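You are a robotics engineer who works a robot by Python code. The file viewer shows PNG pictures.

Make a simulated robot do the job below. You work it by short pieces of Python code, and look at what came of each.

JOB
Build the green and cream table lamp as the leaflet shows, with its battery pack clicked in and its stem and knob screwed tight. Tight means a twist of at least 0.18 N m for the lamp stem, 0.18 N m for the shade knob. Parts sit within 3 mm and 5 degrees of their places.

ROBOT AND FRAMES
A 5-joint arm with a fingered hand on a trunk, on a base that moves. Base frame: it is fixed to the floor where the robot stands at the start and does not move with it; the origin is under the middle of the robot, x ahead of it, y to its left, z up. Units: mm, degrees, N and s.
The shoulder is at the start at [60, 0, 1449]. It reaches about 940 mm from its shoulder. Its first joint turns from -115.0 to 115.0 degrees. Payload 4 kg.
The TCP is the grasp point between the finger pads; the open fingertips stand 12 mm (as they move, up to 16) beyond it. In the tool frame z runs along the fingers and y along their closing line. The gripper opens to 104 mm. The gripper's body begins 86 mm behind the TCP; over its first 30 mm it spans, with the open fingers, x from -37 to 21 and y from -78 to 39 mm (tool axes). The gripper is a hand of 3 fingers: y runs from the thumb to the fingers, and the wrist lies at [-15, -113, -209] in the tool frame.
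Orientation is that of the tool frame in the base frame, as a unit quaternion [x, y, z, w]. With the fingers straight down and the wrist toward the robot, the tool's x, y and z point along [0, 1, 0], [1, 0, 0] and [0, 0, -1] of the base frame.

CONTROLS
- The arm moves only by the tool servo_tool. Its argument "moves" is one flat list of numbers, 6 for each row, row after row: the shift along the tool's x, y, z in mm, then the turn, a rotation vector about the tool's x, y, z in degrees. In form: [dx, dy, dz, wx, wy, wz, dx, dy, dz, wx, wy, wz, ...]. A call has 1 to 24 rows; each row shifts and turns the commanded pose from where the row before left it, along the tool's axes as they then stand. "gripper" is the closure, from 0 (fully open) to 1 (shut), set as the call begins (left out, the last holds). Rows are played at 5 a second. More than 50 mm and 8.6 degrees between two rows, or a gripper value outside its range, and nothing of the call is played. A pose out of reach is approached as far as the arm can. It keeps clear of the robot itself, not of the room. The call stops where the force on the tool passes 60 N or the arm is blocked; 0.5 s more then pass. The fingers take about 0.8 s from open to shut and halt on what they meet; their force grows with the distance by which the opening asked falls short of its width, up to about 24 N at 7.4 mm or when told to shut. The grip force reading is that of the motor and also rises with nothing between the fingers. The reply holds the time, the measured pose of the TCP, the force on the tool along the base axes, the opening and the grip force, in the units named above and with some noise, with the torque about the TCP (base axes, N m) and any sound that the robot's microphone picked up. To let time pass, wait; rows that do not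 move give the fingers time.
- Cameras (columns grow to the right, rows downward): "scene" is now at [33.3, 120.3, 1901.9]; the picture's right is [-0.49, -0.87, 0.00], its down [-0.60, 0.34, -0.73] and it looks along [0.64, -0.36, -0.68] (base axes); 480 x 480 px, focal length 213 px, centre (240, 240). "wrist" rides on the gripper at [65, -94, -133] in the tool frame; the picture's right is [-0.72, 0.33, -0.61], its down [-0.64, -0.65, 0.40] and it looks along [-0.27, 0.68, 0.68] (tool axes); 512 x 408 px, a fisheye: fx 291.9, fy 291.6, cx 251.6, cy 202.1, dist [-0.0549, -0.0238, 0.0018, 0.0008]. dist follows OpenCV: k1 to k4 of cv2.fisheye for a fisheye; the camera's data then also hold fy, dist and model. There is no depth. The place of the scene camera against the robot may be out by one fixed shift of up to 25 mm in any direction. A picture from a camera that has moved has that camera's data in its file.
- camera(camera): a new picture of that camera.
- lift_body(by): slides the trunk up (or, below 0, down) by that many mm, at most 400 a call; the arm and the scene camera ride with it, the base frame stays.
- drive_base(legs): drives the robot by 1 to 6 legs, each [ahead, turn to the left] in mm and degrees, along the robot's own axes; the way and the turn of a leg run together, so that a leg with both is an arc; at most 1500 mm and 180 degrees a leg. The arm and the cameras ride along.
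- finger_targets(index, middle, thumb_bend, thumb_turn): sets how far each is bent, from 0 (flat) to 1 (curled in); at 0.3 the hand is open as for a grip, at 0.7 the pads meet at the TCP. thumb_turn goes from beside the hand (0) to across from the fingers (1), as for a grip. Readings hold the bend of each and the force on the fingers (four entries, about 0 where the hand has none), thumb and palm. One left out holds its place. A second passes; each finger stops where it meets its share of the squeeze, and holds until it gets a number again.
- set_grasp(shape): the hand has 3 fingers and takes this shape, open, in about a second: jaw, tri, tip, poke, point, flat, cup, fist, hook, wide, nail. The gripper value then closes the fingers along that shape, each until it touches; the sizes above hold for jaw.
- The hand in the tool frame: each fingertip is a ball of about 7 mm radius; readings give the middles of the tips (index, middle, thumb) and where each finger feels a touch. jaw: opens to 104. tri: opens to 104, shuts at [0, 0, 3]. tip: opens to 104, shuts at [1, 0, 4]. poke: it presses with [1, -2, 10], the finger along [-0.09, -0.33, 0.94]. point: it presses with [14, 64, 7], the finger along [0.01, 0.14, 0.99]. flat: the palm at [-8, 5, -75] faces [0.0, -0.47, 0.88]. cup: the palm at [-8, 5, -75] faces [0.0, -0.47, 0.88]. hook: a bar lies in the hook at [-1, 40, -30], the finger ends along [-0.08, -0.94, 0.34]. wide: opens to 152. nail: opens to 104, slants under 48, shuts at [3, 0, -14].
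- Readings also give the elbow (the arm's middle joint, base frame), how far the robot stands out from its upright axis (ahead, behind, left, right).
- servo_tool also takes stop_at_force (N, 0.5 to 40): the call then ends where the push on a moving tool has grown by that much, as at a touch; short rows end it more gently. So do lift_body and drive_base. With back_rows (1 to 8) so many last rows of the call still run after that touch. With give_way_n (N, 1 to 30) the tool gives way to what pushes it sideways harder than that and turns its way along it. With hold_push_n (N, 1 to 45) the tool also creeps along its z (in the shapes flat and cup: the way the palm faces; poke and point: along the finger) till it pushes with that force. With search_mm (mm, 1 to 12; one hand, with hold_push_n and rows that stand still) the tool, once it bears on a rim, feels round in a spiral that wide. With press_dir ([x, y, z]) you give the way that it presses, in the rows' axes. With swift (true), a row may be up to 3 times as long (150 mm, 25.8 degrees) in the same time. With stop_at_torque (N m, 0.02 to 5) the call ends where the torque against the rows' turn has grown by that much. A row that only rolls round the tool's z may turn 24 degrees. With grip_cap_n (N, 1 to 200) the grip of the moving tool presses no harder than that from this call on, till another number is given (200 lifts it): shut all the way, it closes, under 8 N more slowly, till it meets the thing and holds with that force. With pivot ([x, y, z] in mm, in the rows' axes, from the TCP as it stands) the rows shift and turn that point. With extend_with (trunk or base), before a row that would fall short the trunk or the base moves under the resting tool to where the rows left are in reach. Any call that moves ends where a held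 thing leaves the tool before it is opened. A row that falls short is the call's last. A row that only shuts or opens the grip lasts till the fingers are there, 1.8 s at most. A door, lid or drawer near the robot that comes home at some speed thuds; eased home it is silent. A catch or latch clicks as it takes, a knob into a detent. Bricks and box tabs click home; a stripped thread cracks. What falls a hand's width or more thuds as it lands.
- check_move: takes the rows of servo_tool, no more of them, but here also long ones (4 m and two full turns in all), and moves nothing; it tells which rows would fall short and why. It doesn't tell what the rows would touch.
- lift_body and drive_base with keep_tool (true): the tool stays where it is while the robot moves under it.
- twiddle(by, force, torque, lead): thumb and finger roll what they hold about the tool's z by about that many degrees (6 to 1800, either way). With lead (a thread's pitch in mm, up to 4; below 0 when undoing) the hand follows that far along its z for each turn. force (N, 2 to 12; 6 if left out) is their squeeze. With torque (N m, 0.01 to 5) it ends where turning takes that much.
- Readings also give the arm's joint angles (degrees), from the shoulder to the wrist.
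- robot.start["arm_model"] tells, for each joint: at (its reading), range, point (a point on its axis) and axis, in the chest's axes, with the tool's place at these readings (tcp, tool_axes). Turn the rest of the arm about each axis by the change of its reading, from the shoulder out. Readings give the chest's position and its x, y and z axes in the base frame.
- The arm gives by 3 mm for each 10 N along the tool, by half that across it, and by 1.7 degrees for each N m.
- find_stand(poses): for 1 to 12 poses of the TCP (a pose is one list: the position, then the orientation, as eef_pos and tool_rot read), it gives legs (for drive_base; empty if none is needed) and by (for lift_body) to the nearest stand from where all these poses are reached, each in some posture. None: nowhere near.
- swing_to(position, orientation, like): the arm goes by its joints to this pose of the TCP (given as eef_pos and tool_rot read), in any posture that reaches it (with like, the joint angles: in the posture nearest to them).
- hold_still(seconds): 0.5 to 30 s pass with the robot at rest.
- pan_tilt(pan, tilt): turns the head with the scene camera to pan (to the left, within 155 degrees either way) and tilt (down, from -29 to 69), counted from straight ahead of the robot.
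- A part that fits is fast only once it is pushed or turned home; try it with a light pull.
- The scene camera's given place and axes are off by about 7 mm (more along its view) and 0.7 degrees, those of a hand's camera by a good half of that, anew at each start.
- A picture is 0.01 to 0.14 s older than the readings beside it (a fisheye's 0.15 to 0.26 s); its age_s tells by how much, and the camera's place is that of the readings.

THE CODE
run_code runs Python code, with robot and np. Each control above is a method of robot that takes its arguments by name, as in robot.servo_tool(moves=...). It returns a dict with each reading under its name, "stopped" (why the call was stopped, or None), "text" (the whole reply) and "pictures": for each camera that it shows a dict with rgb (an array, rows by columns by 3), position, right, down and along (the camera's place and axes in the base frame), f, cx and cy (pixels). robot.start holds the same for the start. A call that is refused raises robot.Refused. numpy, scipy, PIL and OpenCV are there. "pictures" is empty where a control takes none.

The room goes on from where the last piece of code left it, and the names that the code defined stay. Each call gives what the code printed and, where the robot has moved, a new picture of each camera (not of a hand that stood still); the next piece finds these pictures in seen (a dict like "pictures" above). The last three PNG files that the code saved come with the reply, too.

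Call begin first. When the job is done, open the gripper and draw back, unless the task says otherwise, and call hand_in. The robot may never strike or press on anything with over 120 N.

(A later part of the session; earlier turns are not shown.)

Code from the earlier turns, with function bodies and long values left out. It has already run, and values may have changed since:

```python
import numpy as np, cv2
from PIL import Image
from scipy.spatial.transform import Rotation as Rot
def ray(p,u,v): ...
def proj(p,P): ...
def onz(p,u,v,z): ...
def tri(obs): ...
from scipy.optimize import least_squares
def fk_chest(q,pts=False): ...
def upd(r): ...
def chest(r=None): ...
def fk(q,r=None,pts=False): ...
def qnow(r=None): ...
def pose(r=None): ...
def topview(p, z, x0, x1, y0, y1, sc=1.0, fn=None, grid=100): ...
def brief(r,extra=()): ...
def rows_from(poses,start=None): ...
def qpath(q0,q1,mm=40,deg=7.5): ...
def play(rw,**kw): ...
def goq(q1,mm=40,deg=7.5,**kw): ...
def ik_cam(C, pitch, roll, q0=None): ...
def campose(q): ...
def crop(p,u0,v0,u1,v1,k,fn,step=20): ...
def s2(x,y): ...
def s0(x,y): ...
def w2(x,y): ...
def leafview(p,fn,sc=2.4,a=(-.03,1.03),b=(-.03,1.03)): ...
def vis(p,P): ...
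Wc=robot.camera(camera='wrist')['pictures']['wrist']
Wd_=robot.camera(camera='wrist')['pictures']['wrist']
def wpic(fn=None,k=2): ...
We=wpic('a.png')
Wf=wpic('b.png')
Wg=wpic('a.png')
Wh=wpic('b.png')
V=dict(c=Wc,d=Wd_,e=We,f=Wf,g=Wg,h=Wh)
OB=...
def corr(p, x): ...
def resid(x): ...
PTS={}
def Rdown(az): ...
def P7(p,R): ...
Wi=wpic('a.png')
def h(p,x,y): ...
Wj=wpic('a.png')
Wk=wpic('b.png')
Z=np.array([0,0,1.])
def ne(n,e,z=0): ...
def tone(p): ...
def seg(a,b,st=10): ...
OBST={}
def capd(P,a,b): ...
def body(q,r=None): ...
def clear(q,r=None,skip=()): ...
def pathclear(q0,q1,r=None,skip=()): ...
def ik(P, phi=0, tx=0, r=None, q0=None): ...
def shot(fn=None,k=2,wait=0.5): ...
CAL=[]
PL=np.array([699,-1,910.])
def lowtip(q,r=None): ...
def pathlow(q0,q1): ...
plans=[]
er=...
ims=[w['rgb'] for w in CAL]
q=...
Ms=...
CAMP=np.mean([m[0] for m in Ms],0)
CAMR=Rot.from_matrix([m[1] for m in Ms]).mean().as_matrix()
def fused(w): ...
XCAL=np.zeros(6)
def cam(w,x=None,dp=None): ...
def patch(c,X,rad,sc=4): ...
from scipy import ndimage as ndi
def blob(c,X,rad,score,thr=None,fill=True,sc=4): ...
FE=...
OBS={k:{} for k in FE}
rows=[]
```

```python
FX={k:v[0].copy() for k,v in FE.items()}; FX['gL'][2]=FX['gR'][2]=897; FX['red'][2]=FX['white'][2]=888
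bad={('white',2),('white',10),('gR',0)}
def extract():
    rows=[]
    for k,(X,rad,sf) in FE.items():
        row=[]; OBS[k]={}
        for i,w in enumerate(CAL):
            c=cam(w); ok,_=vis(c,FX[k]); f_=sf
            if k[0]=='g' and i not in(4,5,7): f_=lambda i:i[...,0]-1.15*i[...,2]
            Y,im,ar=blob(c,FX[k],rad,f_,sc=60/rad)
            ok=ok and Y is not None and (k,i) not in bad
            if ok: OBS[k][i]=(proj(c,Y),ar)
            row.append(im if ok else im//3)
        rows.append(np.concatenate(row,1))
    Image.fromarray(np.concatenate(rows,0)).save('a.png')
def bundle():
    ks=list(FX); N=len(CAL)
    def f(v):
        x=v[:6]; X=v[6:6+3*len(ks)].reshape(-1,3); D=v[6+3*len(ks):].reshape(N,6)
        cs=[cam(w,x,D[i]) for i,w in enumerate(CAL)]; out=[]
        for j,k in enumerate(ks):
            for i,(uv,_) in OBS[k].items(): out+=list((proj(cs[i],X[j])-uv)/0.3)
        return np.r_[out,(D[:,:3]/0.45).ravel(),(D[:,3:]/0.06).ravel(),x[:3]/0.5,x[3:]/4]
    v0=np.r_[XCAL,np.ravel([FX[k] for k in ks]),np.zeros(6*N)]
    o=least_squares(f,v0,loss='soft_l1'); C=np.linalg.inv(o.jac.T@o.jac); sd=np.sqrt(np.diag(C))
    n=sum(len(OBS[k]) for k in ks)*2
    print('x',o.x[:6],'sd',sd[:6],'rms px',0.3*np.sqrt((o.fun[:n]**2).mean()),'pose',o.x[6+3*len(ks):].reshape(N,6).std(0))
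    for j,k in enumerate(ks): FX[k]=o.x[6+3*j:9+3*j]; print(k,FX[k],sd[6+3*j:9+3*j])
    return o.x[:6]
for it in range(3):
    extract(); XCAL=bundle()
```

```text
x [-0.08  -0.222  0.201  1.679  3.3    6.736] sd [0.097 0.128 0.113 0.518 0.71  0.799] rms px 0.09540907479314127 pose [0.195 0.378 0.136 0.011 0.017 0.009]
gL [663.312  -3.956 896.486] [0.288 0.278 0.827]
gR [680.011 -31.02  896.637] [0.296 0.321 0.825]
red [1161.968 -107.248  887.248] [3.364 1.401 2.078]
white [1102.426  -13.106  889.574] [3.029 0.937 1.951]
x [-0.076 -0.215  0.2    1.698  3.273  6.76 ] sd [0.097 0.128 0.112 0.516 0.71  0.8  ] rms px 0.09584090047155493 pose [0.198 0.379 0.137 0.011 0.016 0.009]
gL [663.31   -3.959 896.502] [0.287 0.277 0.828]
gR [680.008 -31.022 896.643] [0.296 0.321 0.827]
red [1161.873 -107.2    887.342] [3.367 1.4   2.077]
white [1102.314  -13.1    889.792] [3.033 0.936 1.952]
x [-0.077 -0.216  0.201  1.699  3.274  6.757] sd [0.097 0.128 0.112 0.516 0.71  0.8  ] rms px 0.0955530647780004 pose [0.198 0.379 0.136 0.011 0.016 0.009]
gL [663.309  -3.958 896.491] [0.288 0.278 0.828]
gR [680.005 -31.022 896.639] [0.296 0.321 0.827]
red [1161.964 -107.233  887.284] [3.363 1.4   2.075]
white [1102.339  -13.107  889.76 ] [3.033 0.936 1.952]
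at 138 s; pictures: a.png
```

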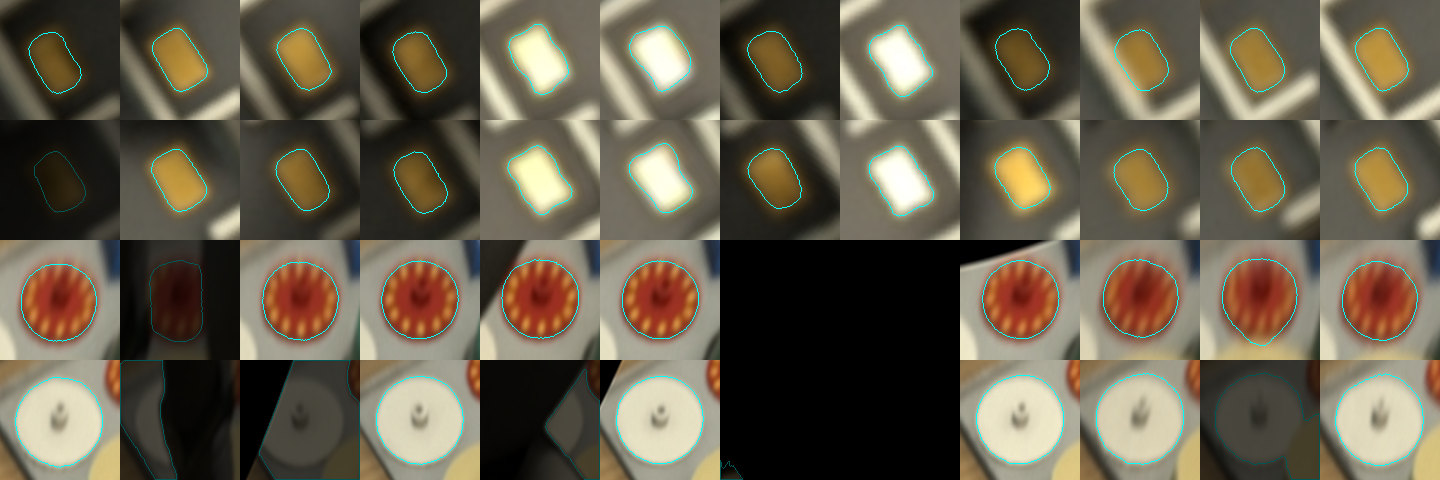

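```python
def circ(C,r,n=60,R=None):
    t=np.linspace(0,2*np.pi,n); d=np.stack([np.cos(t),np.sin(t),0*t],1)*r
    if R is not None: d=d@R.T
    return np.array(C,float)+d
def ball(c,C,r):
    d=np.array(C)-c['position']; d/=np.linalg.norm(d); a=np.cross(d,[1,0,.3]); a/=np.linalg.norm(a); return circ(C,r,R=np.stack([a,np.cross(d,a),d],1))
def view(c,X,half,size=500,lines=(),gam=1.0,up=None,tick=False):
    # virtual pinhole view centred on X, world z (or up) upright; half = half width in mm at X
    X=np.array(X,float); o=np.array(c['position']); a=X-o; D=np.linalg.norm(a); a/=D
    up=Z if up is None else up
    if abs(a@up)>.97: up=np.array([1.,0,0])
    rt=np.cross(a,up); rt/=np.linalg.norm(rt); dn=np.cross(a,rt); f=size/2/half*D
    g=(np.arange(size)-(size-1)/2)/f; U,Vv=np.meshgrid(g,g)
    uv=proj(c,o+a+U[...,None]*rt+Vv[...,None]*dn).astype(np.float32)
    im=cv2.remap(c['rgb'],uv[...,0],uv[...,1],cv2.INTER_CUBIC)
    if gam!=1: im=(255*(im/255.)**gam).astype(np.uint8)
    v=dict(position=o,right=rt,down=dn,along=a,f=f,cx=(size-1)/2,cy=(size-1)/2,rgb=im.copy())
    cols=[(0,255,255),(255,0,255),(0,255,0),(255,80,80),(255,255,0),(80,80,255)]
    for i,L in enumerate(lines):
        col=cols[i%6]
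        if isinstance(L,tuple): L,ci=L; col=cols[ci]
        pts=proj(v,np.atleast_2d(L))
        if len(pts)==1: cv2.circle(im,tuple(np.round(pts[0]).astype(int).tolist()),2,col,-1)
        else: cv2.polylines(im,[np.round(pts*16).astype(np.int32)],False,col,1,cv2.LINE_AA,4)
    v['im']=im
    return v
def grid(vs,fn,nc=3):
    ims=[v['im'] if isinstance(v,dict) else v for v in vs]
    while len(ims)%nc: ims.append(ims[0]*0)
    Image.fromarray(np.concatenate([np.concatenate(ims[i:i+nc],1) for i in range(0,len(ims),nc)],0)).save(fn)
def tipsw(w):
    p,R=cam(w)['fp']; return [p+R@np.array(t) for t in w['r']['fingertips']]
c=cam(CAL[2]); tp=tipsw(CAL[2]); print(CAL[2]['r']['fingertips'])
grid([view(c,t,25,lines=[ball(c,u,7) for u in tp],gam=.6) for t in (tp[0],tp[2])],'b.png',2)
HC=(FX['gL']+FX['gR'])/2; hl=FX['gR']-FX['gL']; hl[2]=0; hl/=np.linalg.norm(hl); hs=np.cross(Z,hl); print(HC,np.degrees(np.arctan2(hs[1],hs[0])))
PC=HC+hs*33; PC[2]=895.5
def rect(C,a,b,la,lb): return np.array([C+a*la/2*i+b*lb/2*j for i,j in((1,1),(1,-1),(-1,-1),(-1,1),(1,1))])
VS=[view(cam(CAL[i]),PC+[0,0,15],75,lines=[circ(PC,67),circ(PC+[0,0,24],11),circ(PC+[0,0,50],4),rect(HC+[0,0,6],hl,hs,56,32)],gam=.7) for i in(1,4,8,9,10,11)]
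grid(VS,'a.png')
```

```text
[[5.8, 55.2, 3.4], [-11.0, 59.5, 4.1], [-0.1, -59.4, 1.8]]
[671.657 -17.49  896.565] 31.672057272922807
at 138 s; pictures: b.png, a.png
```

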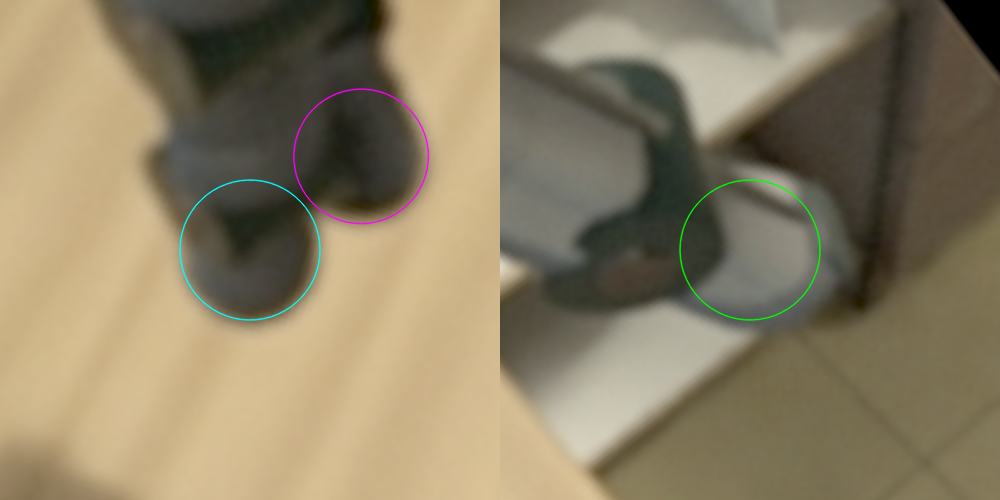

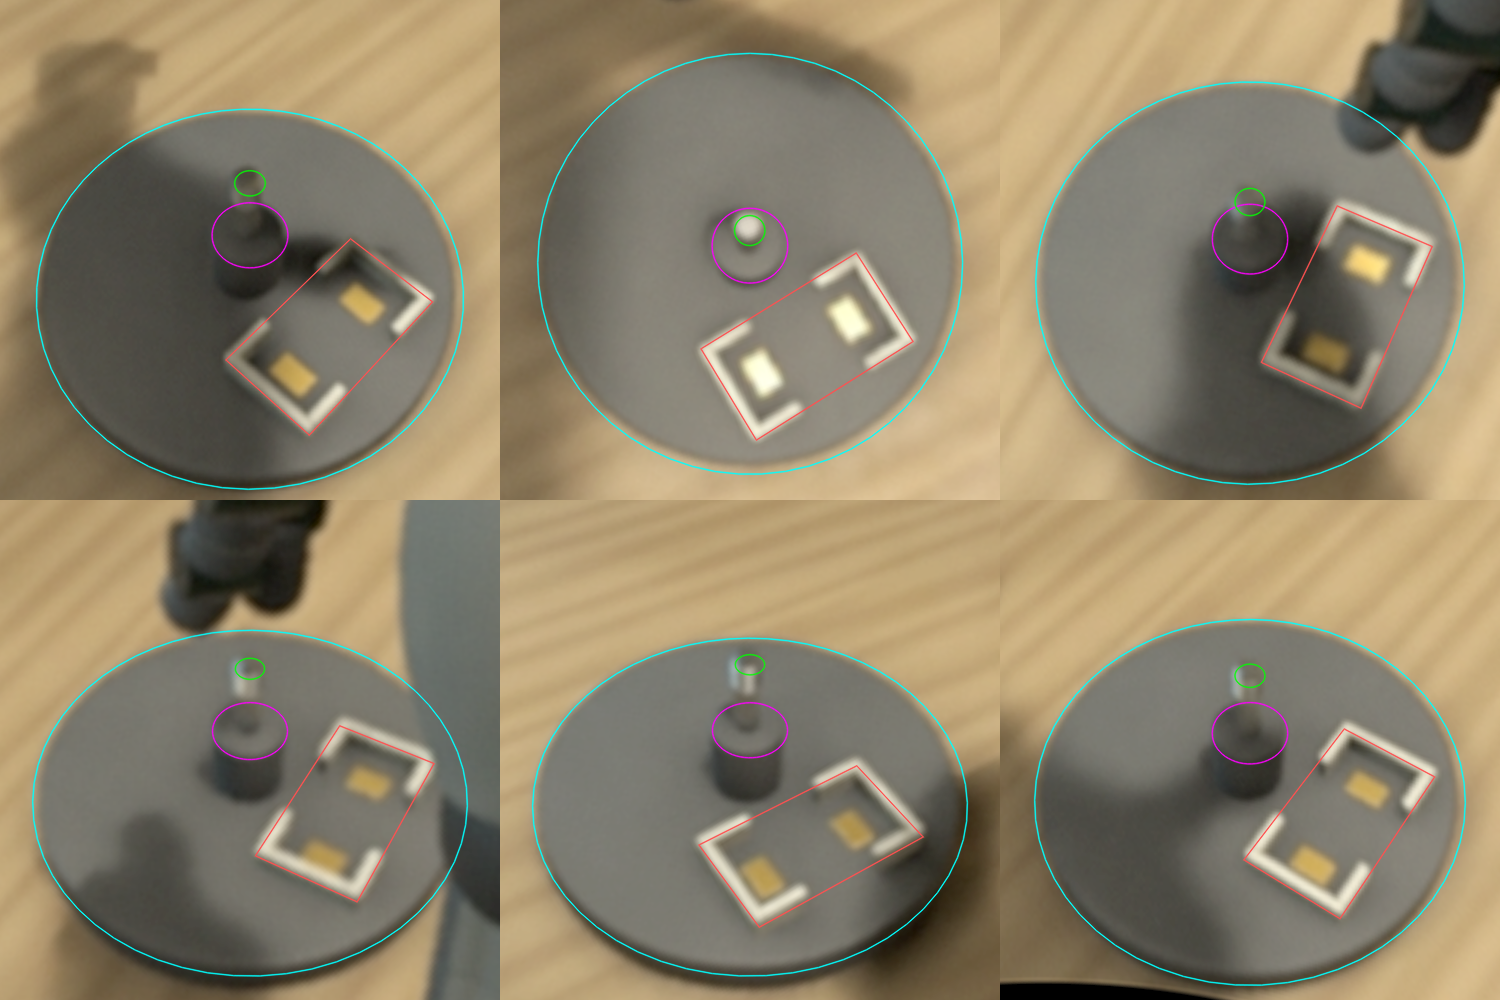

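```python
for nm,ob in OB.items():
    def c_(w):
        M=np.stack([w['right'],w['down'],w['along']],1); Rt=Rot.from_matrix(M).as_matrix()@CAMR.T
        M2=M@Rot.from_rotvec(np.radians(XCAL[:3])).as_matrix(); d=dict(w); d.update(position=w['position']+Rt@XCAL[3:],right=M2[:,0],down=M2[:,1],along=M2[:,2]); return d
    X,e=tri([(c_(V[k]),u/2-.25,v/2-.25) for k,(u,v) in ob.items()]); PTS[nm]=X; print(nm,X.round(1),tone(X).round(),np.abs(e).max())
def stand(x,y,hd,cz):
    R=Rot.from_euler('z',hd,degrees=True).as_matrix(); return {'chest position':[x,y,cz],'chest axes':R.T.tolist()}
TG=dict(batt=(1206,-166,900),stem=(1233,-228,1050),knob=(1116,-298,898),green=(1065,-217,935),shade=(979,-91,930),white=(1102,-13,898),red=(1161,-107,898))
for (bn,be,hd) in [(350,240,0),(360,180,-10),(360,120,-15),(340,320,0),(400,60,-20)]:
    b=ne(bn,be); print('base',b.round(),hd)
    for nm,P in TG.items():
        o=[]
        for cz in (1200,1280,1360,1440):
            r_=stand(b[0],b[1],hd,cz); q,er=ik(P,r=r_); o.append((cz,round(q[2]),round(er),*clear(q,r_,skip=('stem',) if nm=='stem' else ())))
        print('  ',nm,o)
```

```text
white [1113.7  -11.   888.4] [944. 591. 888.] 3.8
shade [988.5 -90.1 926.4] [796. 593. 926.] 3.1
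green [1076.6 -218.3  934.8] [804. 749. 935.] 2.5
red [1172.6 -108.3  891.3] [943. 705. 891.] 1.7
stemtop [1248.9 -231.3 1069.3] [ 944.  850. 1069.] 2.8
collar [1252.4 -232.6 1019.3] [ 946.  853. 1019.] 2.7
stemnut [1245.8 -229.1  897. ] [943. 846. 897.] 3.1
knob [1129.6 -300.9  895.8] [806. 847. 896.] 2.8
batt [1221.5 -168.   900.9] [954. 782. 901.] 2.0
trayFL [893.1 -70.5 883.6] [725. 527. 884.] 5.6
trayBL [1129.5   72.8  888.8] [1001.  528.  889.] 3.5
foot [ 910.3 -200.7  880.1] [671. 647. 880.] 2.5
lBL [ 745.5 -292.2  886.1] [483. 639. 886.] 3.0
lTR [1070.8 -558.5 1144.7] [ 621. 1036. 1145.] 4.1
far [1483.6 -425.1  884. ] [1043. 1138.  884.] 3.0
stud [700.7   0.6 945.9] [598. 366. 946.] 0.2
notch [810.4 122.6 878.7] [755. 319. 879.] 0.5
dleft [742.4 222.7 886.1] [749. 198. 886.] 0.5
base [424. -22.   0.] 0
   batt [(1200, 64, 0, 17.9, 'stem', 'palm'), (1280, 57, 0, 17.9, 'stem', 'palm'), (1360, 44, 0, 17.9, 'stem', 'palm'), (1440, 14, 5, 20.9, 'stem', 'palm')]
   stem [(1200, 47, 0, 96.9, 'leaflet', 'fore'), (1280, 48, 0, 121.0, 'leaflet', 'fore'), (1360, 44, 0, 134.3, 'leaflet', 'fore'), (1440, 32, 0, 135.9, 'leaflet', 'fore')]
   knob [(1200, 79, 0, -22.9, 'leaflet', 'fore'), (1280, 73, 0, -17.1, 'leaflet', 'fore'), (1360, 64, 0, -14.3, 'leaflet', 'fore'), (1440, 47, 0, -16.2, 'leaflet', 'fore')]
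   green [(1200, 100, 0, -7.5, 'leaflet', 'fore'), (1280, 97, 0, -3.1, 'leaflet', 'fore'), (1360, 90, 0, -0.9, 'leaflet', 'fore'), (1440, 80, 0, 0.2, 'leaflet', 'fore')]
   shade [(1200, 124, 0, 55.4, 'leaflet', 'fore'), (1280, 120, 0, 55.2, 'leaflet', 'fore'), (1360, 113, 0, 54.9, 'leaflet', 'fore'), (1440, 103, 0, 54.6, 'leaflet', 'fore')]
   white [(1200, 98, 0, 108.7, 'partition', 'upper'), (1280, 93, 0, 101.0, 'partition', 'upper'), (1360, 84, 0, 98.5, 'partition', 'upper'), (1440, 72, 0, 98.2, 'partition', 'upper')]
   red [(1200, 81, 0, 76.2, 'leaflet', 'fore'), (1280, 75, 0, 82.6, 'leaflet', 'fore'), (1360, 66, 0, 85.9, 'leaflet', 'fore'), (1440, 51, 0, 84.4, 'leaflet', 'fore')]
base [401.  35.   0.] -10
   batt [(1200, 49, 0, 17.4, 'stem', 'palm'), (1280, 40, 0, 17.4, 'stem', 'palm'), (1360, 14, 3, 19.5, 'stem', 'palm'), (1440, 14, 27, 31.2, 'stem', 'f')]
   stem [(1200, 14, 2, 52.2, 'leaflet', 'fore'), (1280, 14, 1, 72.9, 'leaflet', 'fore'), (1360, 14, 6, 92.7, 'leaflet', 'fore'), (1440, 14, 17, 109.5, 'leaflet', 'fore')]
   knob [(1200, 66, 0, -27.4, 'leaflet', 'fore'), (1280, 59, 0, -21.4, 'leaflet', 'fore'), (1360, 47, 0, -20.4, 'leaflet', 'fore'), (1440, 14, 2, -37.3, 'leaflet', 'fore')]
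   green [(1200, 91, 0, -5.1, 'leaflet', 'fore'), (1280, 87, 0, -1.3, 'leaflet', 'fore'), (1360, 80, 0, 1.2, 'leaflet', 'fore'), (1440, 69, 0, 2.1, 'leaflet', 'fore')]
   shade [(1200, 118, 0, 64.1, 'leaflet', 'fore'), (1280, 114, 0, 64.1, 'leaflet', 'fore'), (1360, 107, 0, 63.9, 'leaflet', 'fore'), (1440, 97, 0, 63.8, 'leaflet', 'fore')]
   white [(1200, 92, 0, 92.6, 'partition', 'upper'), (1280, 86, 0, 83.6, 'partition', 'upper'), (1360, 78, 0, 80.2, 'partition', 'upper'), (1440, 65, 0, 79.9, 'partition', 'upper')]
   red [(1200, 72, 0, 82.9, 'leaflet', 'fore'), (1280, 66, 0, 86.8, 'leaflet', 'fore'), (1360, 55, 0, 88.3, 'leaflet', 'fore'), (1440, 34, 0, 84.5, 'leaflet', 'fore')]
base [370.  86.   0.] -15
   batt [(1200, 14, 5, 20.9, 'stem', 'palm'), (1280, 14, 16, 27.6, 'stem', 'f'), (1360, 14, 33, 32.7, 'stem', 'f'), (1440, 14, 56, 47.1, 'stem', 'f')]
   stem [(1200, 14, 31, 58.1, 'leaflet', 'fore'), (1280, 14, 31, 74.8, 'leaflet', 'fore'), (1360, 14, 37, 90.9, 'leaflet', 'fore'), (1440, 14, 48, 105.0, 'leaflet', 'fore')]
   knob [(1200, 43, 0, -42.2, 'leaflet', 'fore'), (1280, 31, 0, -41.5, 'leaflet', 'fore'), (1360, 14, 10, -44.0, 'leaflet', 'fore'), (1440, 14, 32, -41.9, 'leaflet', 'fore')]
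   green [(1200, 77, 0, -3.2, 'leaflet', 'fore'), (1280, 73, 0, -0.6, 'leaflet', 'fore'), (1360, 66, 0, 1.0, 'leaflet', 'fore'), (1440, 52, 0, 1.1, 'leaflet', 'fore')]
   shade [(1200, 109, 0, 71.1, 'leaflet', 'fore'), (1280, 105, 0, 71.1, 'leaflet', 'fore'), (1360, 98, 0, 71.1, 'leaflet', 'fore'), (1440, 88, 0, 71.1, 'leaflet', 'fore')]
   white [(1200, 82, 0, 75.3, 'partition', 'fore'), (1280, 76, 0, 73.1, 'partition', 'upper'), (1360, 67, 0, 68.4, 'partition', 'upper'), (1440, 52, 0, 70.0, 'partition', 'upper')]
   red [(1200, 56, 0, 86.0, 'stem', 'f'), (1280, 48, 0, 86.0, 'stem', 'f'), (1360, 31, 0, 86.0, 'stem', 'f'), (1440, 14, 18, 87.8, 'leaflet', 'fore')]
base [457. -95.   0.] 0
   batt [(1200, 78, 0, 18.8, 'stem', 'palm'), (1280, 73, 0, 18.8, 'stem', 'palm'), (1360, 63, 0, 18.8, 'stem', 'palm'), (1440, 47, 0, 18.8, 'stem', 'palm')]
   stem [(1200, 68, 0, 120.1, 'leaflet', 'fore'), (1280, 69, 0, 138.0, 'leaflet', 'fore'), (1360, 66, 0, 147.4, 'leaflet', 'fore'), (1440, 59, 0, 151.7, 'leaflet', 'fore')]
   knob [(1200, 94, 0, -22.6, 'leaflet', 'fore'), (1280, 89, 0, -16.6, 'leaflet', 'fore'), (1360, 81, 0, -13.1, 'leaflet', 'fore'), (1440, 68, 0, -12.5, 'leaflet', 'fore')]
   green [(1200, 112, 0, -12.3, 'leaflet', 'fore'), (1280, 108, 0, -8.3, 'leaflet', 'fore'), (1360, 102, 0, -6.0, 'leaflet', 'fore'), (1440, 92, 0, -4.9, 'leaflet', 'fore')]
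   shade [(1200, 131, 0, 38.4, 'leaflet', 'fore'), (1280, 127, 0, 38.0, 'leaflet', 'fore'), (1360, 120, 0, 37.7, 'leaflet', 'fore'), (1440, 110, 0, 37.5, 'leaflet', 'fore')]
   white [(1200, 104, 0, 105.8, 'leaflet', 'fore'), (1280, 99, 0, 112.2, 'leaflet', 'fore'), (1360, 91, 0, 116.2, 'leaflet', 'fore'), (1440, 79, 0, 117.5, 'leaflet', 'fore')]
   red [(1200, 91, 0, 67.1, 'leaflet', 'fore'), (1280, 86, 0, 77.2, 'leaflet', 'fore'), (1360, 78, 0, 83.1, 'leaflet', 'fore'), (1440, 65, 0, 83.7, 'leaflet', 'fore')]
base [372. 158.   0.] -20
   batt [(1200, 14, 19, 25.6, 'stem', 'f'), (1280, 14, 29, 30.1, 'stem', 'f'), (1360, 14, 46, 41.1, 'stem', 'f'), (1440, 14, 68, 59.8, 'stem', 'f')]
   stem [(1200, 14, 45, 75.2, 'leaflet', 'fore'), (1280, 14, 46, 88.3, 'leaflet', 'fore'), (1360, 14, 52, 101.1, 'leaflet', 'fore'), (1440, 14, 64, 110.1, 'partition', 'upper')]
   knob [(1200, 14, 5, -15.8, 'leaflet', 'fore'), (1280, 14, 14, -22.0, 'leaflet', 'fore'), (1360, 14, 29, -25.5, 'leaflet', 'fore'), (1440, 14, 50, -26.7, 'leaflet', 'fore')]
   green [(1200, 68, 0, 7.4, 'leaflet', 'fore'), (1280, 64, 0, 8.7, 'leaflet', 'fore'), (1360, 54, 0, 9.5, 'leaflet', 'fore'), (1440, 37, 0, 8.8, 'leaflet', 'fore')]
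   shade [(1200, 104, 0, 82.8, 'leaflet', 'fore'), (1280, 100, 0, 82.8, 'leaflet', 'fore'), (1360, 93, 0, 82.8, 'leaflet', 'fore'), (1440, 83, 0, 82.8, 'leaflet', 'fore')]
   white [(1200, 79, 0, 46.8, 'partition', 'fore'), (1280, 73, 0, 46.0, 'partition', 'upper'), (1360, 64, 0, 41.7, 'partition', 'upper'), (1440, 47, 0, 44.5, 'partition', 'upper')]
   red [(1200, 48, 0, 75.2, 'partition', 'upper'), (1280, 38, 0, 73.9, 'partition', 'upper'), (1360, 14, 5, 80.0, 'partition', 'upper'), (1440, 14, 28, 85.4, 'partition', 'fore')]
at 138 s; pictures: none, as the robot has not moved
```

```python
q,er=ik([520,0,1120]); print(q,er,pathlow(qnow(),q))
r=brief(goq(q))
r=robot.set_grasp(shape='tip')
try:
    r=robot.twiddle(by=20,force=3); print(r['text'])
except Exception as ex: print('EX',ex)
```

```text
[  1.871  16.471 132.614  -6.084   0.005] 1.5910711322578948e-12 1048.1554863371746
time=139.3; eef_pos=[520.0, 1.5, 1119.2]; wrist_force=[0.5, 0.2, -0.6]; torque=[-0.05, -0.01, 0.01]; width=102.8; grip_force=0.0; joint angles=[1.7, 16.5, 0.0, 132.8, 0.0, -6.2, 0.3] | stopped: None
    joints allow a turn about the tool's z of [0.0, 0.0]
time: 145.2
eef_pos: [519.9, 1.4, 1119.5]
tool_rot: [0.719, 0.696, 0.0, -0.002]
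wrist_force: [-0.4, -0.2, 0.8]
mean force: [0.08, 0.0, -0.12]
torque: [0.02, -0.01, -0.03]
width: 0.0
grip_force: 2.9
shape: tip
bend: [0.69, 0.97, 0.7, 1.0]
finger forces: [0.1, 0.1, 0.1, 0.1, 0.0, 0.1]
fingertips: [[1.6, 3.4, 3.9], [-9.1, -4.4, -53.2], [0.2, -7.7, 3.3]]
joint angles: [1.7, 16.6, 0.0, 132.7, 0.0, -6.1, 0.2]
elbow: [193.9, -4.5, 1616.6]
trunk travel left (down, up): [-812.0, 178.0]
robot x, y, heading: [-2.3, 0.9, -0.1]
stands out: [562.0, 286.0, 326.0, 326.0]
chest position: [-0.1, -0.1, 1299.4]
chest axes: [[1.0, 0.0, 0.0], [0.0, 1.0, -0.0001], [0.0, 0.0001, 1.0]]
head pan, tilt: [-10.1, 50.1]
fingers rolled: 0.0
strokes: 0
stopped: thumb and finger are shut, and hold nothing between them
at 145 s; pictures: scene, wrist
```

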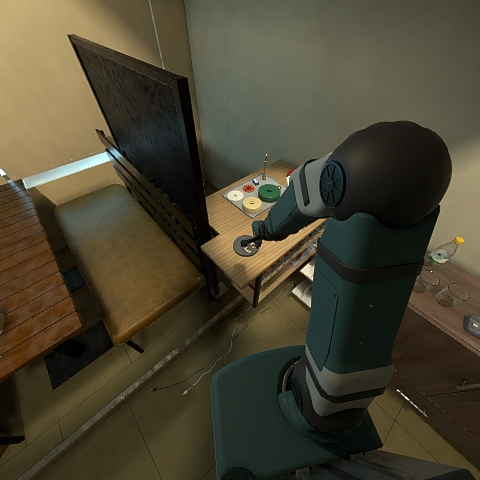

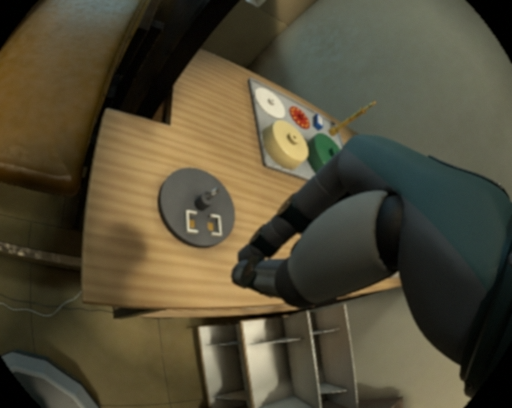

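```python
robot.servo_tool(moves=[0]*6,gripper=0.3,grip_cap_n=200)
r=brief(robot.lift_body(by=100))
r=brief(robot.drive_base(legs=[[0,-3],[250,0]]),['robot x, y, heading','chest position'])
w=shot('a.png')
c=cam(w)
for k in('gL','gR','red','white'):
    Y,im,ar=blob(c,FX[k],FE[k][1],FE[k][2]); print(k,vis(c,FX[k])[0],None if Y is None else Y-FX[k],ar)
```

```text
time=148.0; eef_pos=[520.9, 1.6, 1219.1]; wrist_force=[-0.2, 0.2, -0.8]; torque=[0.01, -0.04, -0.03]; width=71.0; grip_force=0.0; joint angles=[1.7, 16.6, 0.0, 132.7, 0.0, -6.2, 0.3] | stopped: None
time=150.8; eef_pos=[771.5, -36.6, 1219.7]; wrist_force=[-0.3, 0.6, 1.0]; torque=[0.0, 0.03, -0.01]; width=71.0; grip_force=0.1; joint angles=[1.7, 16.6, 0.0, 132.8, 0.0, -6.4, 0.3]; robot x, y, heading=[255.6, -16.1, -2.5]; chest position=[252.9, -13.1, 1399.1] | stopped: None
gL True [-0.201  0.416 -0.   ] 102.3125
gR True [-0.407  0.471  0.   ] 106.75
red True [ 0.826  1.015 -0.   ] 4768.375
white True [1.405 0.964 0.   ] 8265.0
at 151 s; pictures: scene, wrist, a.png
```

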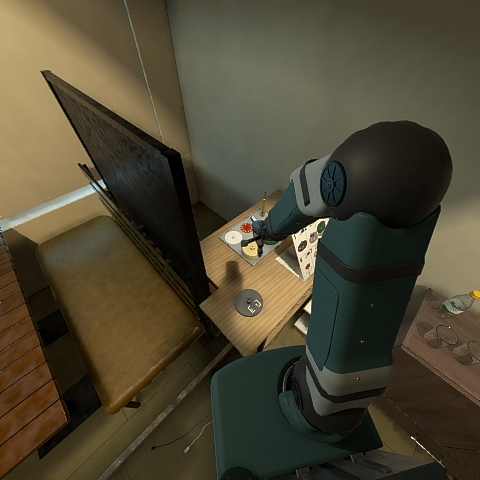

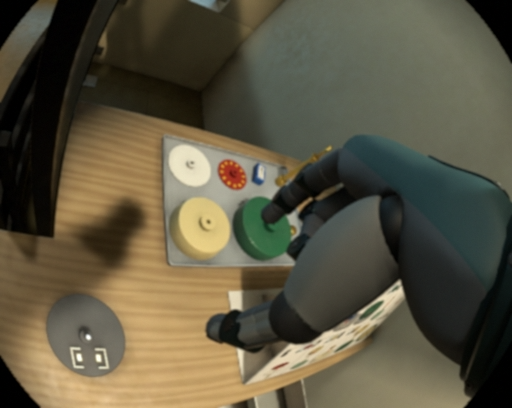

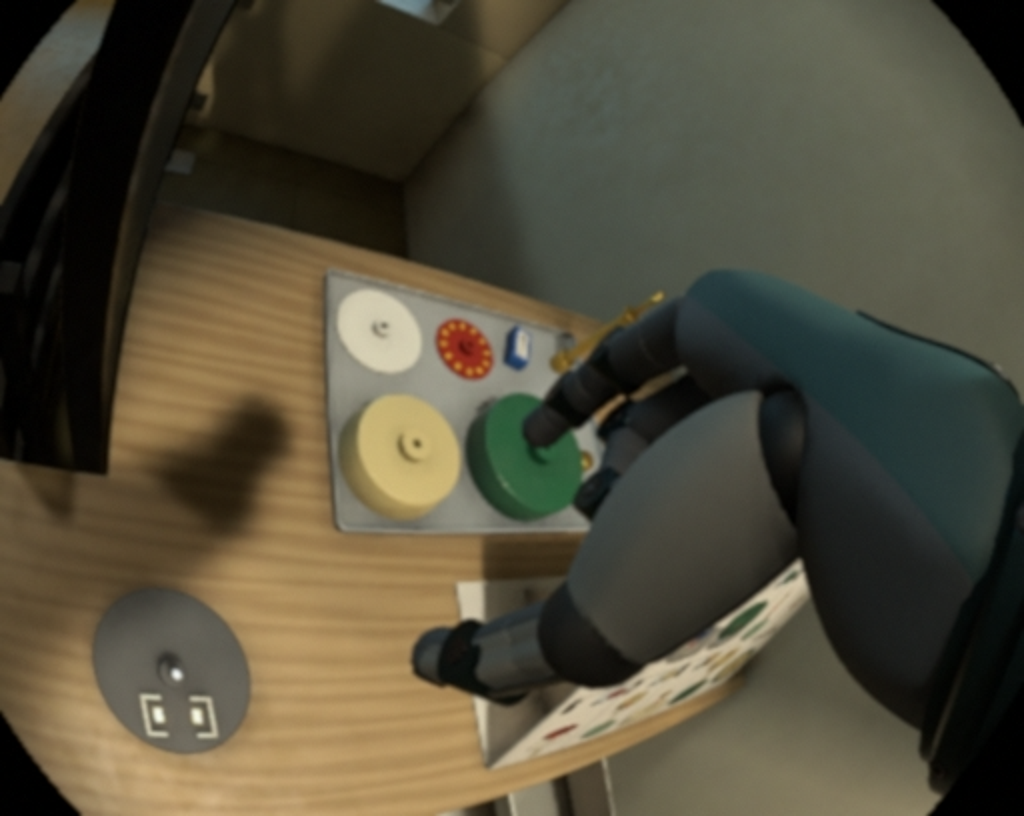

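```python
r=brief(robot.drive_base(legs=[[170,0]]),['robot x, y, heading','chest position'])
w=shot('a.png'); TV=[w]
print(clear(qnow()))
```

```text
time=152.9; eef_pos=[945.4, -43.5, 1220.1]; wrist_force=[-0.9, 0.6, 0.5]; torque=[0.02, -0.04, -0.01]; width=71.0; grip_force=0.0; joint angles=[1.7, 16.5, 0.0, 132.8, 0.0, -6.4, 0.3]; robot x, y, heading=[427.6, -20.9, -2.9]; chest position=[426.0, -21.2, 1400.4] | stopped: None
(102.1, 'partition', 'cam')
at 153 s; pictures: scene, wrist, a.png
```

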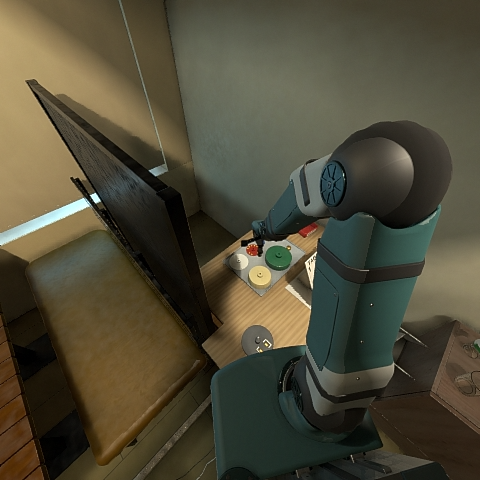

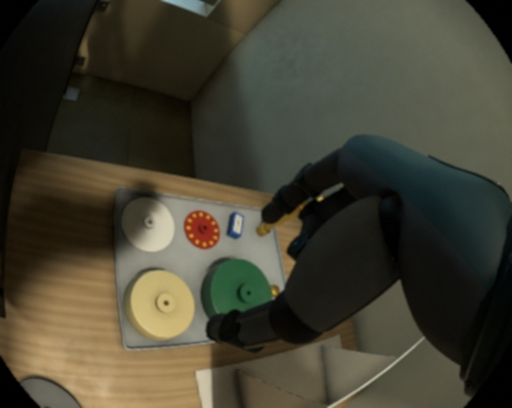

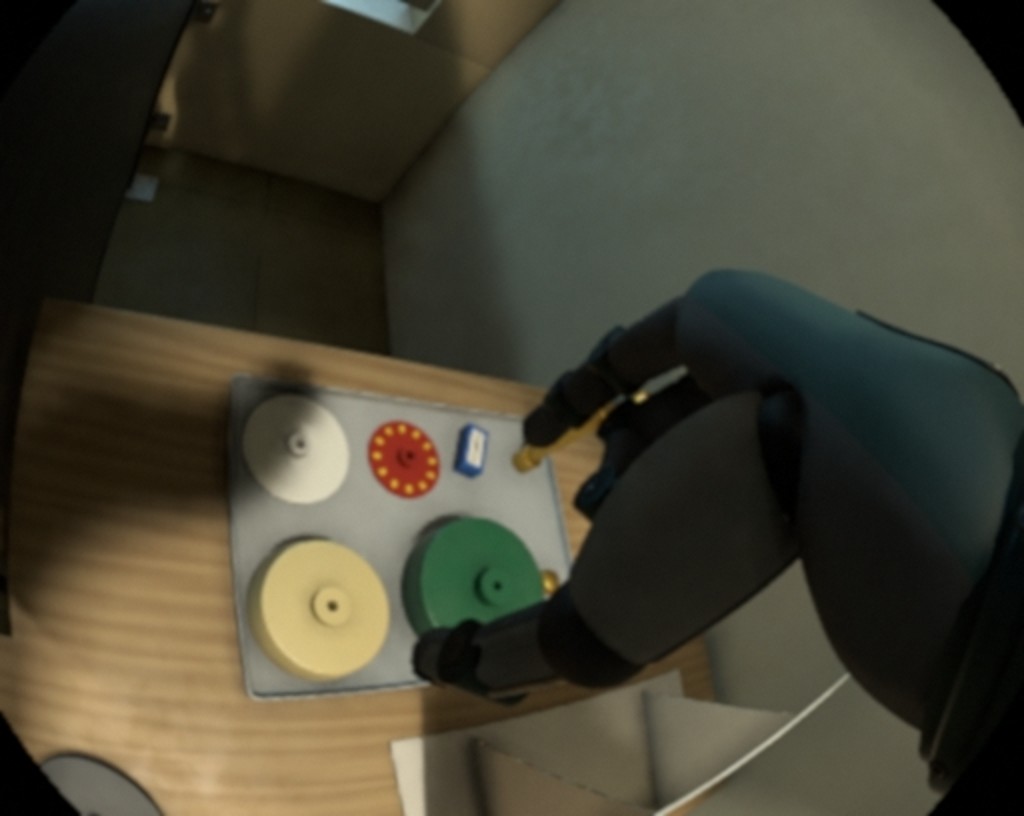

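```python
OBST['stem']=seg([1243,-228,885],[1243,-228,1075],5)
robot.servo_tool(moves=[0]*6,gripper=0.0)
r=brief(robot.lift_body(by=-100))
BT=np.array([1214,-167,900.])
plans=[]; prev=qnow()
for C,pitch,roll in [((950,0,1130),45,20),((1050,0,1130),55,30),((1130,-30,1170),70,20),((1150,-110,1200),75,20),((1080,-130,1230),70,10),((1020,-70,1130),45,0)]:
    C=np.array(C,float)
    while True:
        q,er=ik_cam(C,pitch,roll)
        if lowtip(q)>975: break
        C[2]+=10
    print(C,q.round(),round(er,1),fk(q)[0].round(),vis(campose(q),BT),pathclear(prev,q),round(pathlow(prev,q)))
    plans.append(q); prev=q
```

```text
time=156.0; eef_pos=[946.4, -44.3, 1119.9]; wrist_force=[-0.2, -0.2, -0.1]; torque=[-0.01, 0.02, 0.0]; width=104.1; grip_force=0.0; joint angles=[1.8, 16.5, 0.0, 132.7, 0.0, -6.4, 0.2] | stopped: None
[ 950.    0. 1130.] [  5.  46. 118. -28.  20.] 0.0 [1037.  -71.  996.] (np.False_, array([269.062, 189.707])) (65.2, 'leaflet', 'fore') 980
[1050.    0. 1150.] [ 3. 51. 97. -3. 30.] 0.0 [1107.  -60.  996.] (np.False_, array([294.143, 201.619])) (65.2, 'leaflet', 'fore') 977
[1130.  -30. 1170.] [ 5. 61. 68. 31. 20.] 0.0 [1152.  -93. 1008.] (np.False_, array([276.726, 219.049])) (84.6, 'stem', 'palm') 973
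[1150. -110. 1200.] [12. 64. 57. 45. 20.] 0.0 [1151. -171. 1036.] (np.True_, array([197.678, 197.606])) (34.2, 'stem', 'f') 978
[1080. -130. 1230.] [15. 50. 78. 32. 10.] 0.0 [1099. -202. 1072.] (np.True_, array([168.104, 166.285])) (34.2, 'stem', 'f') 1002
[1020.  -70. 1130.] [ 11.  50.  99. -14.   0.] 0.0 [1113. -159. 1012.] (np.True_, array([191.826, 220.49 ])) (58.8, 'leaflet', 'fore') 993
at 156 s; pictures: scene, wrist
```

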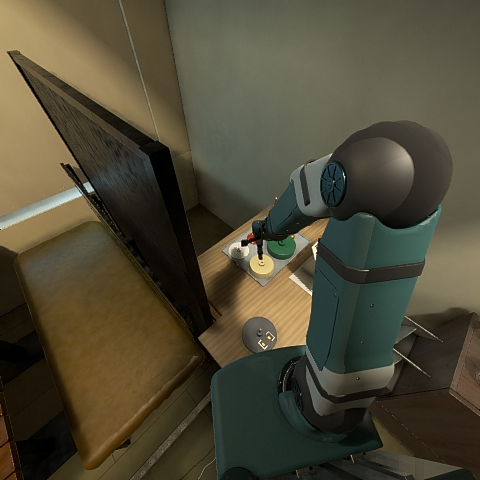

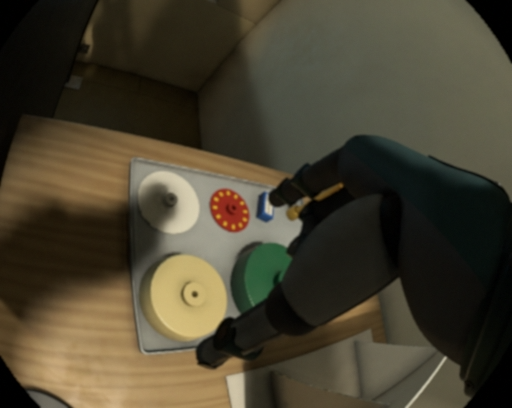

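```python
plans=[]; prev=qnow()
for C,pitch,roll in [((950,-20,1130),40,45),((1050,-30,1150),45,55),((1120,-60,1190),65,65),((1080,-130,1230),65,50),((1060,-120,1210),70,10),((1020,-70,1130),45,0),((1000,-110,1150),40,35)]:
    C=np.array(C,float)
    while True:
        q,er=ik_cam(C,pitch,roll)
        if lowtip(q)>985: break
        C[2]+=10
    pc=pathclear(prev,q); pl=pathlow(prev,q)
    print(C,q.round(),round(er,1),fk(q)[0].round(),vis(campose(q),BT),pc,round(pl))
    if pc[0]>40 and pl>970:
        r=goq(q)
        if r['stopped']: print(r['stopped']); break
        TV.append(shot(wait=.7)); prev=q
ims=[w['rgb'] for w in TV[1:]]; grid(ims[:6],'a.png')
```

```text
[ 950.  -20. 1140.] [  6.  48. 122. -39.  45.] 0.0 [1035.  -77.  998.] (np.True_, array([243.769, 176.566])) (56.7, 'leaflet', 'fore') 986
[1050.  -30. 1170.] [  5.  50. 104. -19.  55.] 0.0 [1120.  -73. 1016.] (np.False_, array([273.898, 209.692])) (54.6, 'leaflet', 'fore') 986
[1120.  -60. 1200.] [ 6. 51. 88. 16. 65.] 0.0 [1130.  -85. 1027.] (np.True_, array([249.373, 170.743])) (79.1, 'leaflet', 'fore') 986
[1080. -130. 1230.] [14. 44. 93. 17. 50.] 0.0 [1089. -172. 1061.] (np.True_, array([163.498, 193.024])) (85.3, 'leaflet', 'wrist') 989
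[1060. -120. 1210.] [15. 49. 84. 27. 10.] 0.0 [1079. -192. 1052.] (np.True_, array([183.249, 147.743])) (85.3, 'leaflet', 'wrist') 1023
[1020.  -70. 1130.] [ 11.  50.  99. -14.   0.] 0.0 [1113. -159. 1012.] (np.True_, array([191.692, 220.373])) (58.8, 'leaflet', 'fore') 993
[1000. -110. 1150.] [ 16.  49. 110. -28.  35.] 0.0 [1077. -189. 1014.] (np.True_, array([149.104, 224.048])) (-9.7, 'leaflet', 'fore') 991
at 168 s; pictures: scene, wrist, a.png
```

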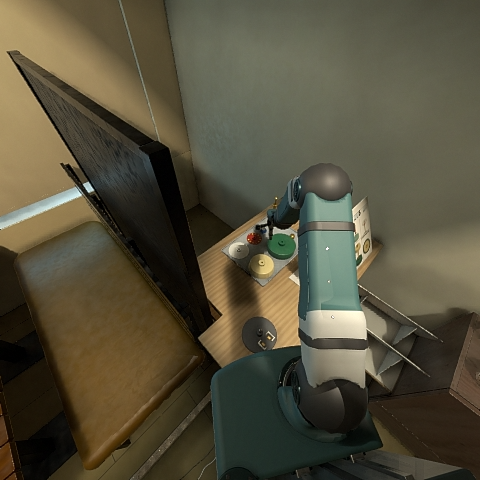

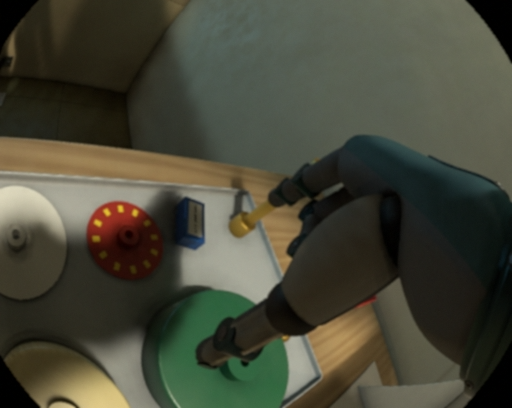

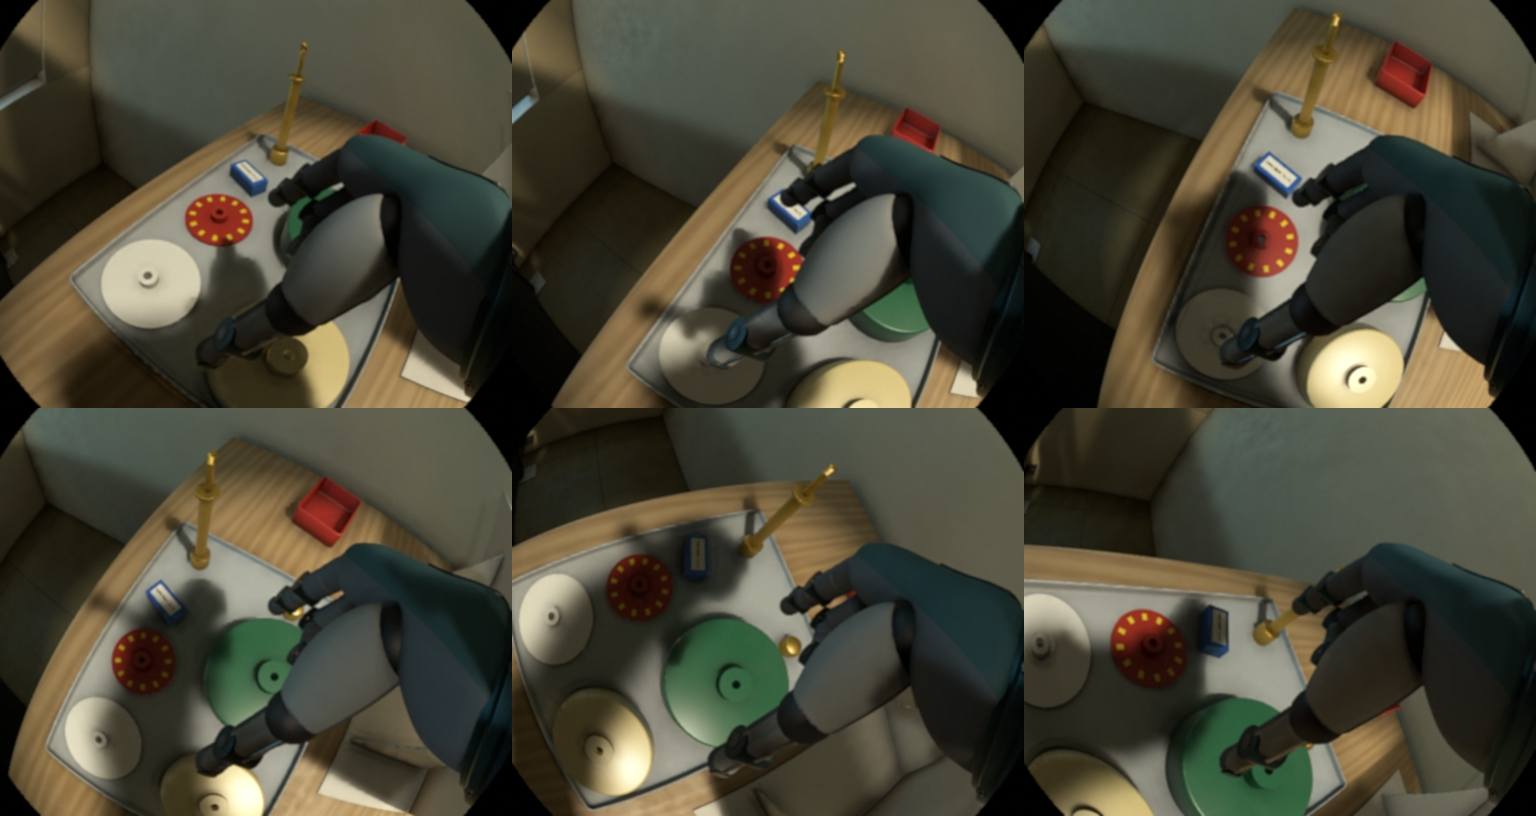

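```python
def triblob(ws,X,rad,score,it=3,sc=None,fn=None,thr=None):
    X=np.array(X,float)
    for _ in range(it):
        obs=[];ims=[]
        for w in ws:
            c=cam(w); Y,im,ar=blob(c,X,rad,score,thr=thr,sc=sc or 100/rad); ims.append(im)
            if Y is not None: obs.append((c,*proj(c,Y)))
        X,e=tri(obs)
    if fn: grid(ims,fn,len(ims))
    return X,np.abs(e).max(1)
X,e=triblob([TV[i] for i in(1,3,4,5,6)],[1214,-167,905],28,lambda i:i[...,0]+i[...,1]-1.3*i[...,2],fn='b.png'); print(X,e)
BT=X
def box(C,az,l,w_,h_):
    a=np.array([np.cos(np.radians(az)),np.sin(np.radians(az)),0]); b=np.cross(Z,a)
    t=rect(np.array(C,float),a,b,l,w_); bt=t-[0,0,h_]
    return [(t,0),(bt,1)]+[(np.array([t[i],bt[i]]),1) for i in range(4)]
grid([view(cam(TV[i]),BT,40,lines=box(BT,10,50,25,18),gam=.7) for i in range(1,7)],'a.png')
```

```text
[1215.134 -165.607  907.637] [2.  1.7 2.8 1.6 4.4]
at 168 s; pictures: b.png, a.png
```

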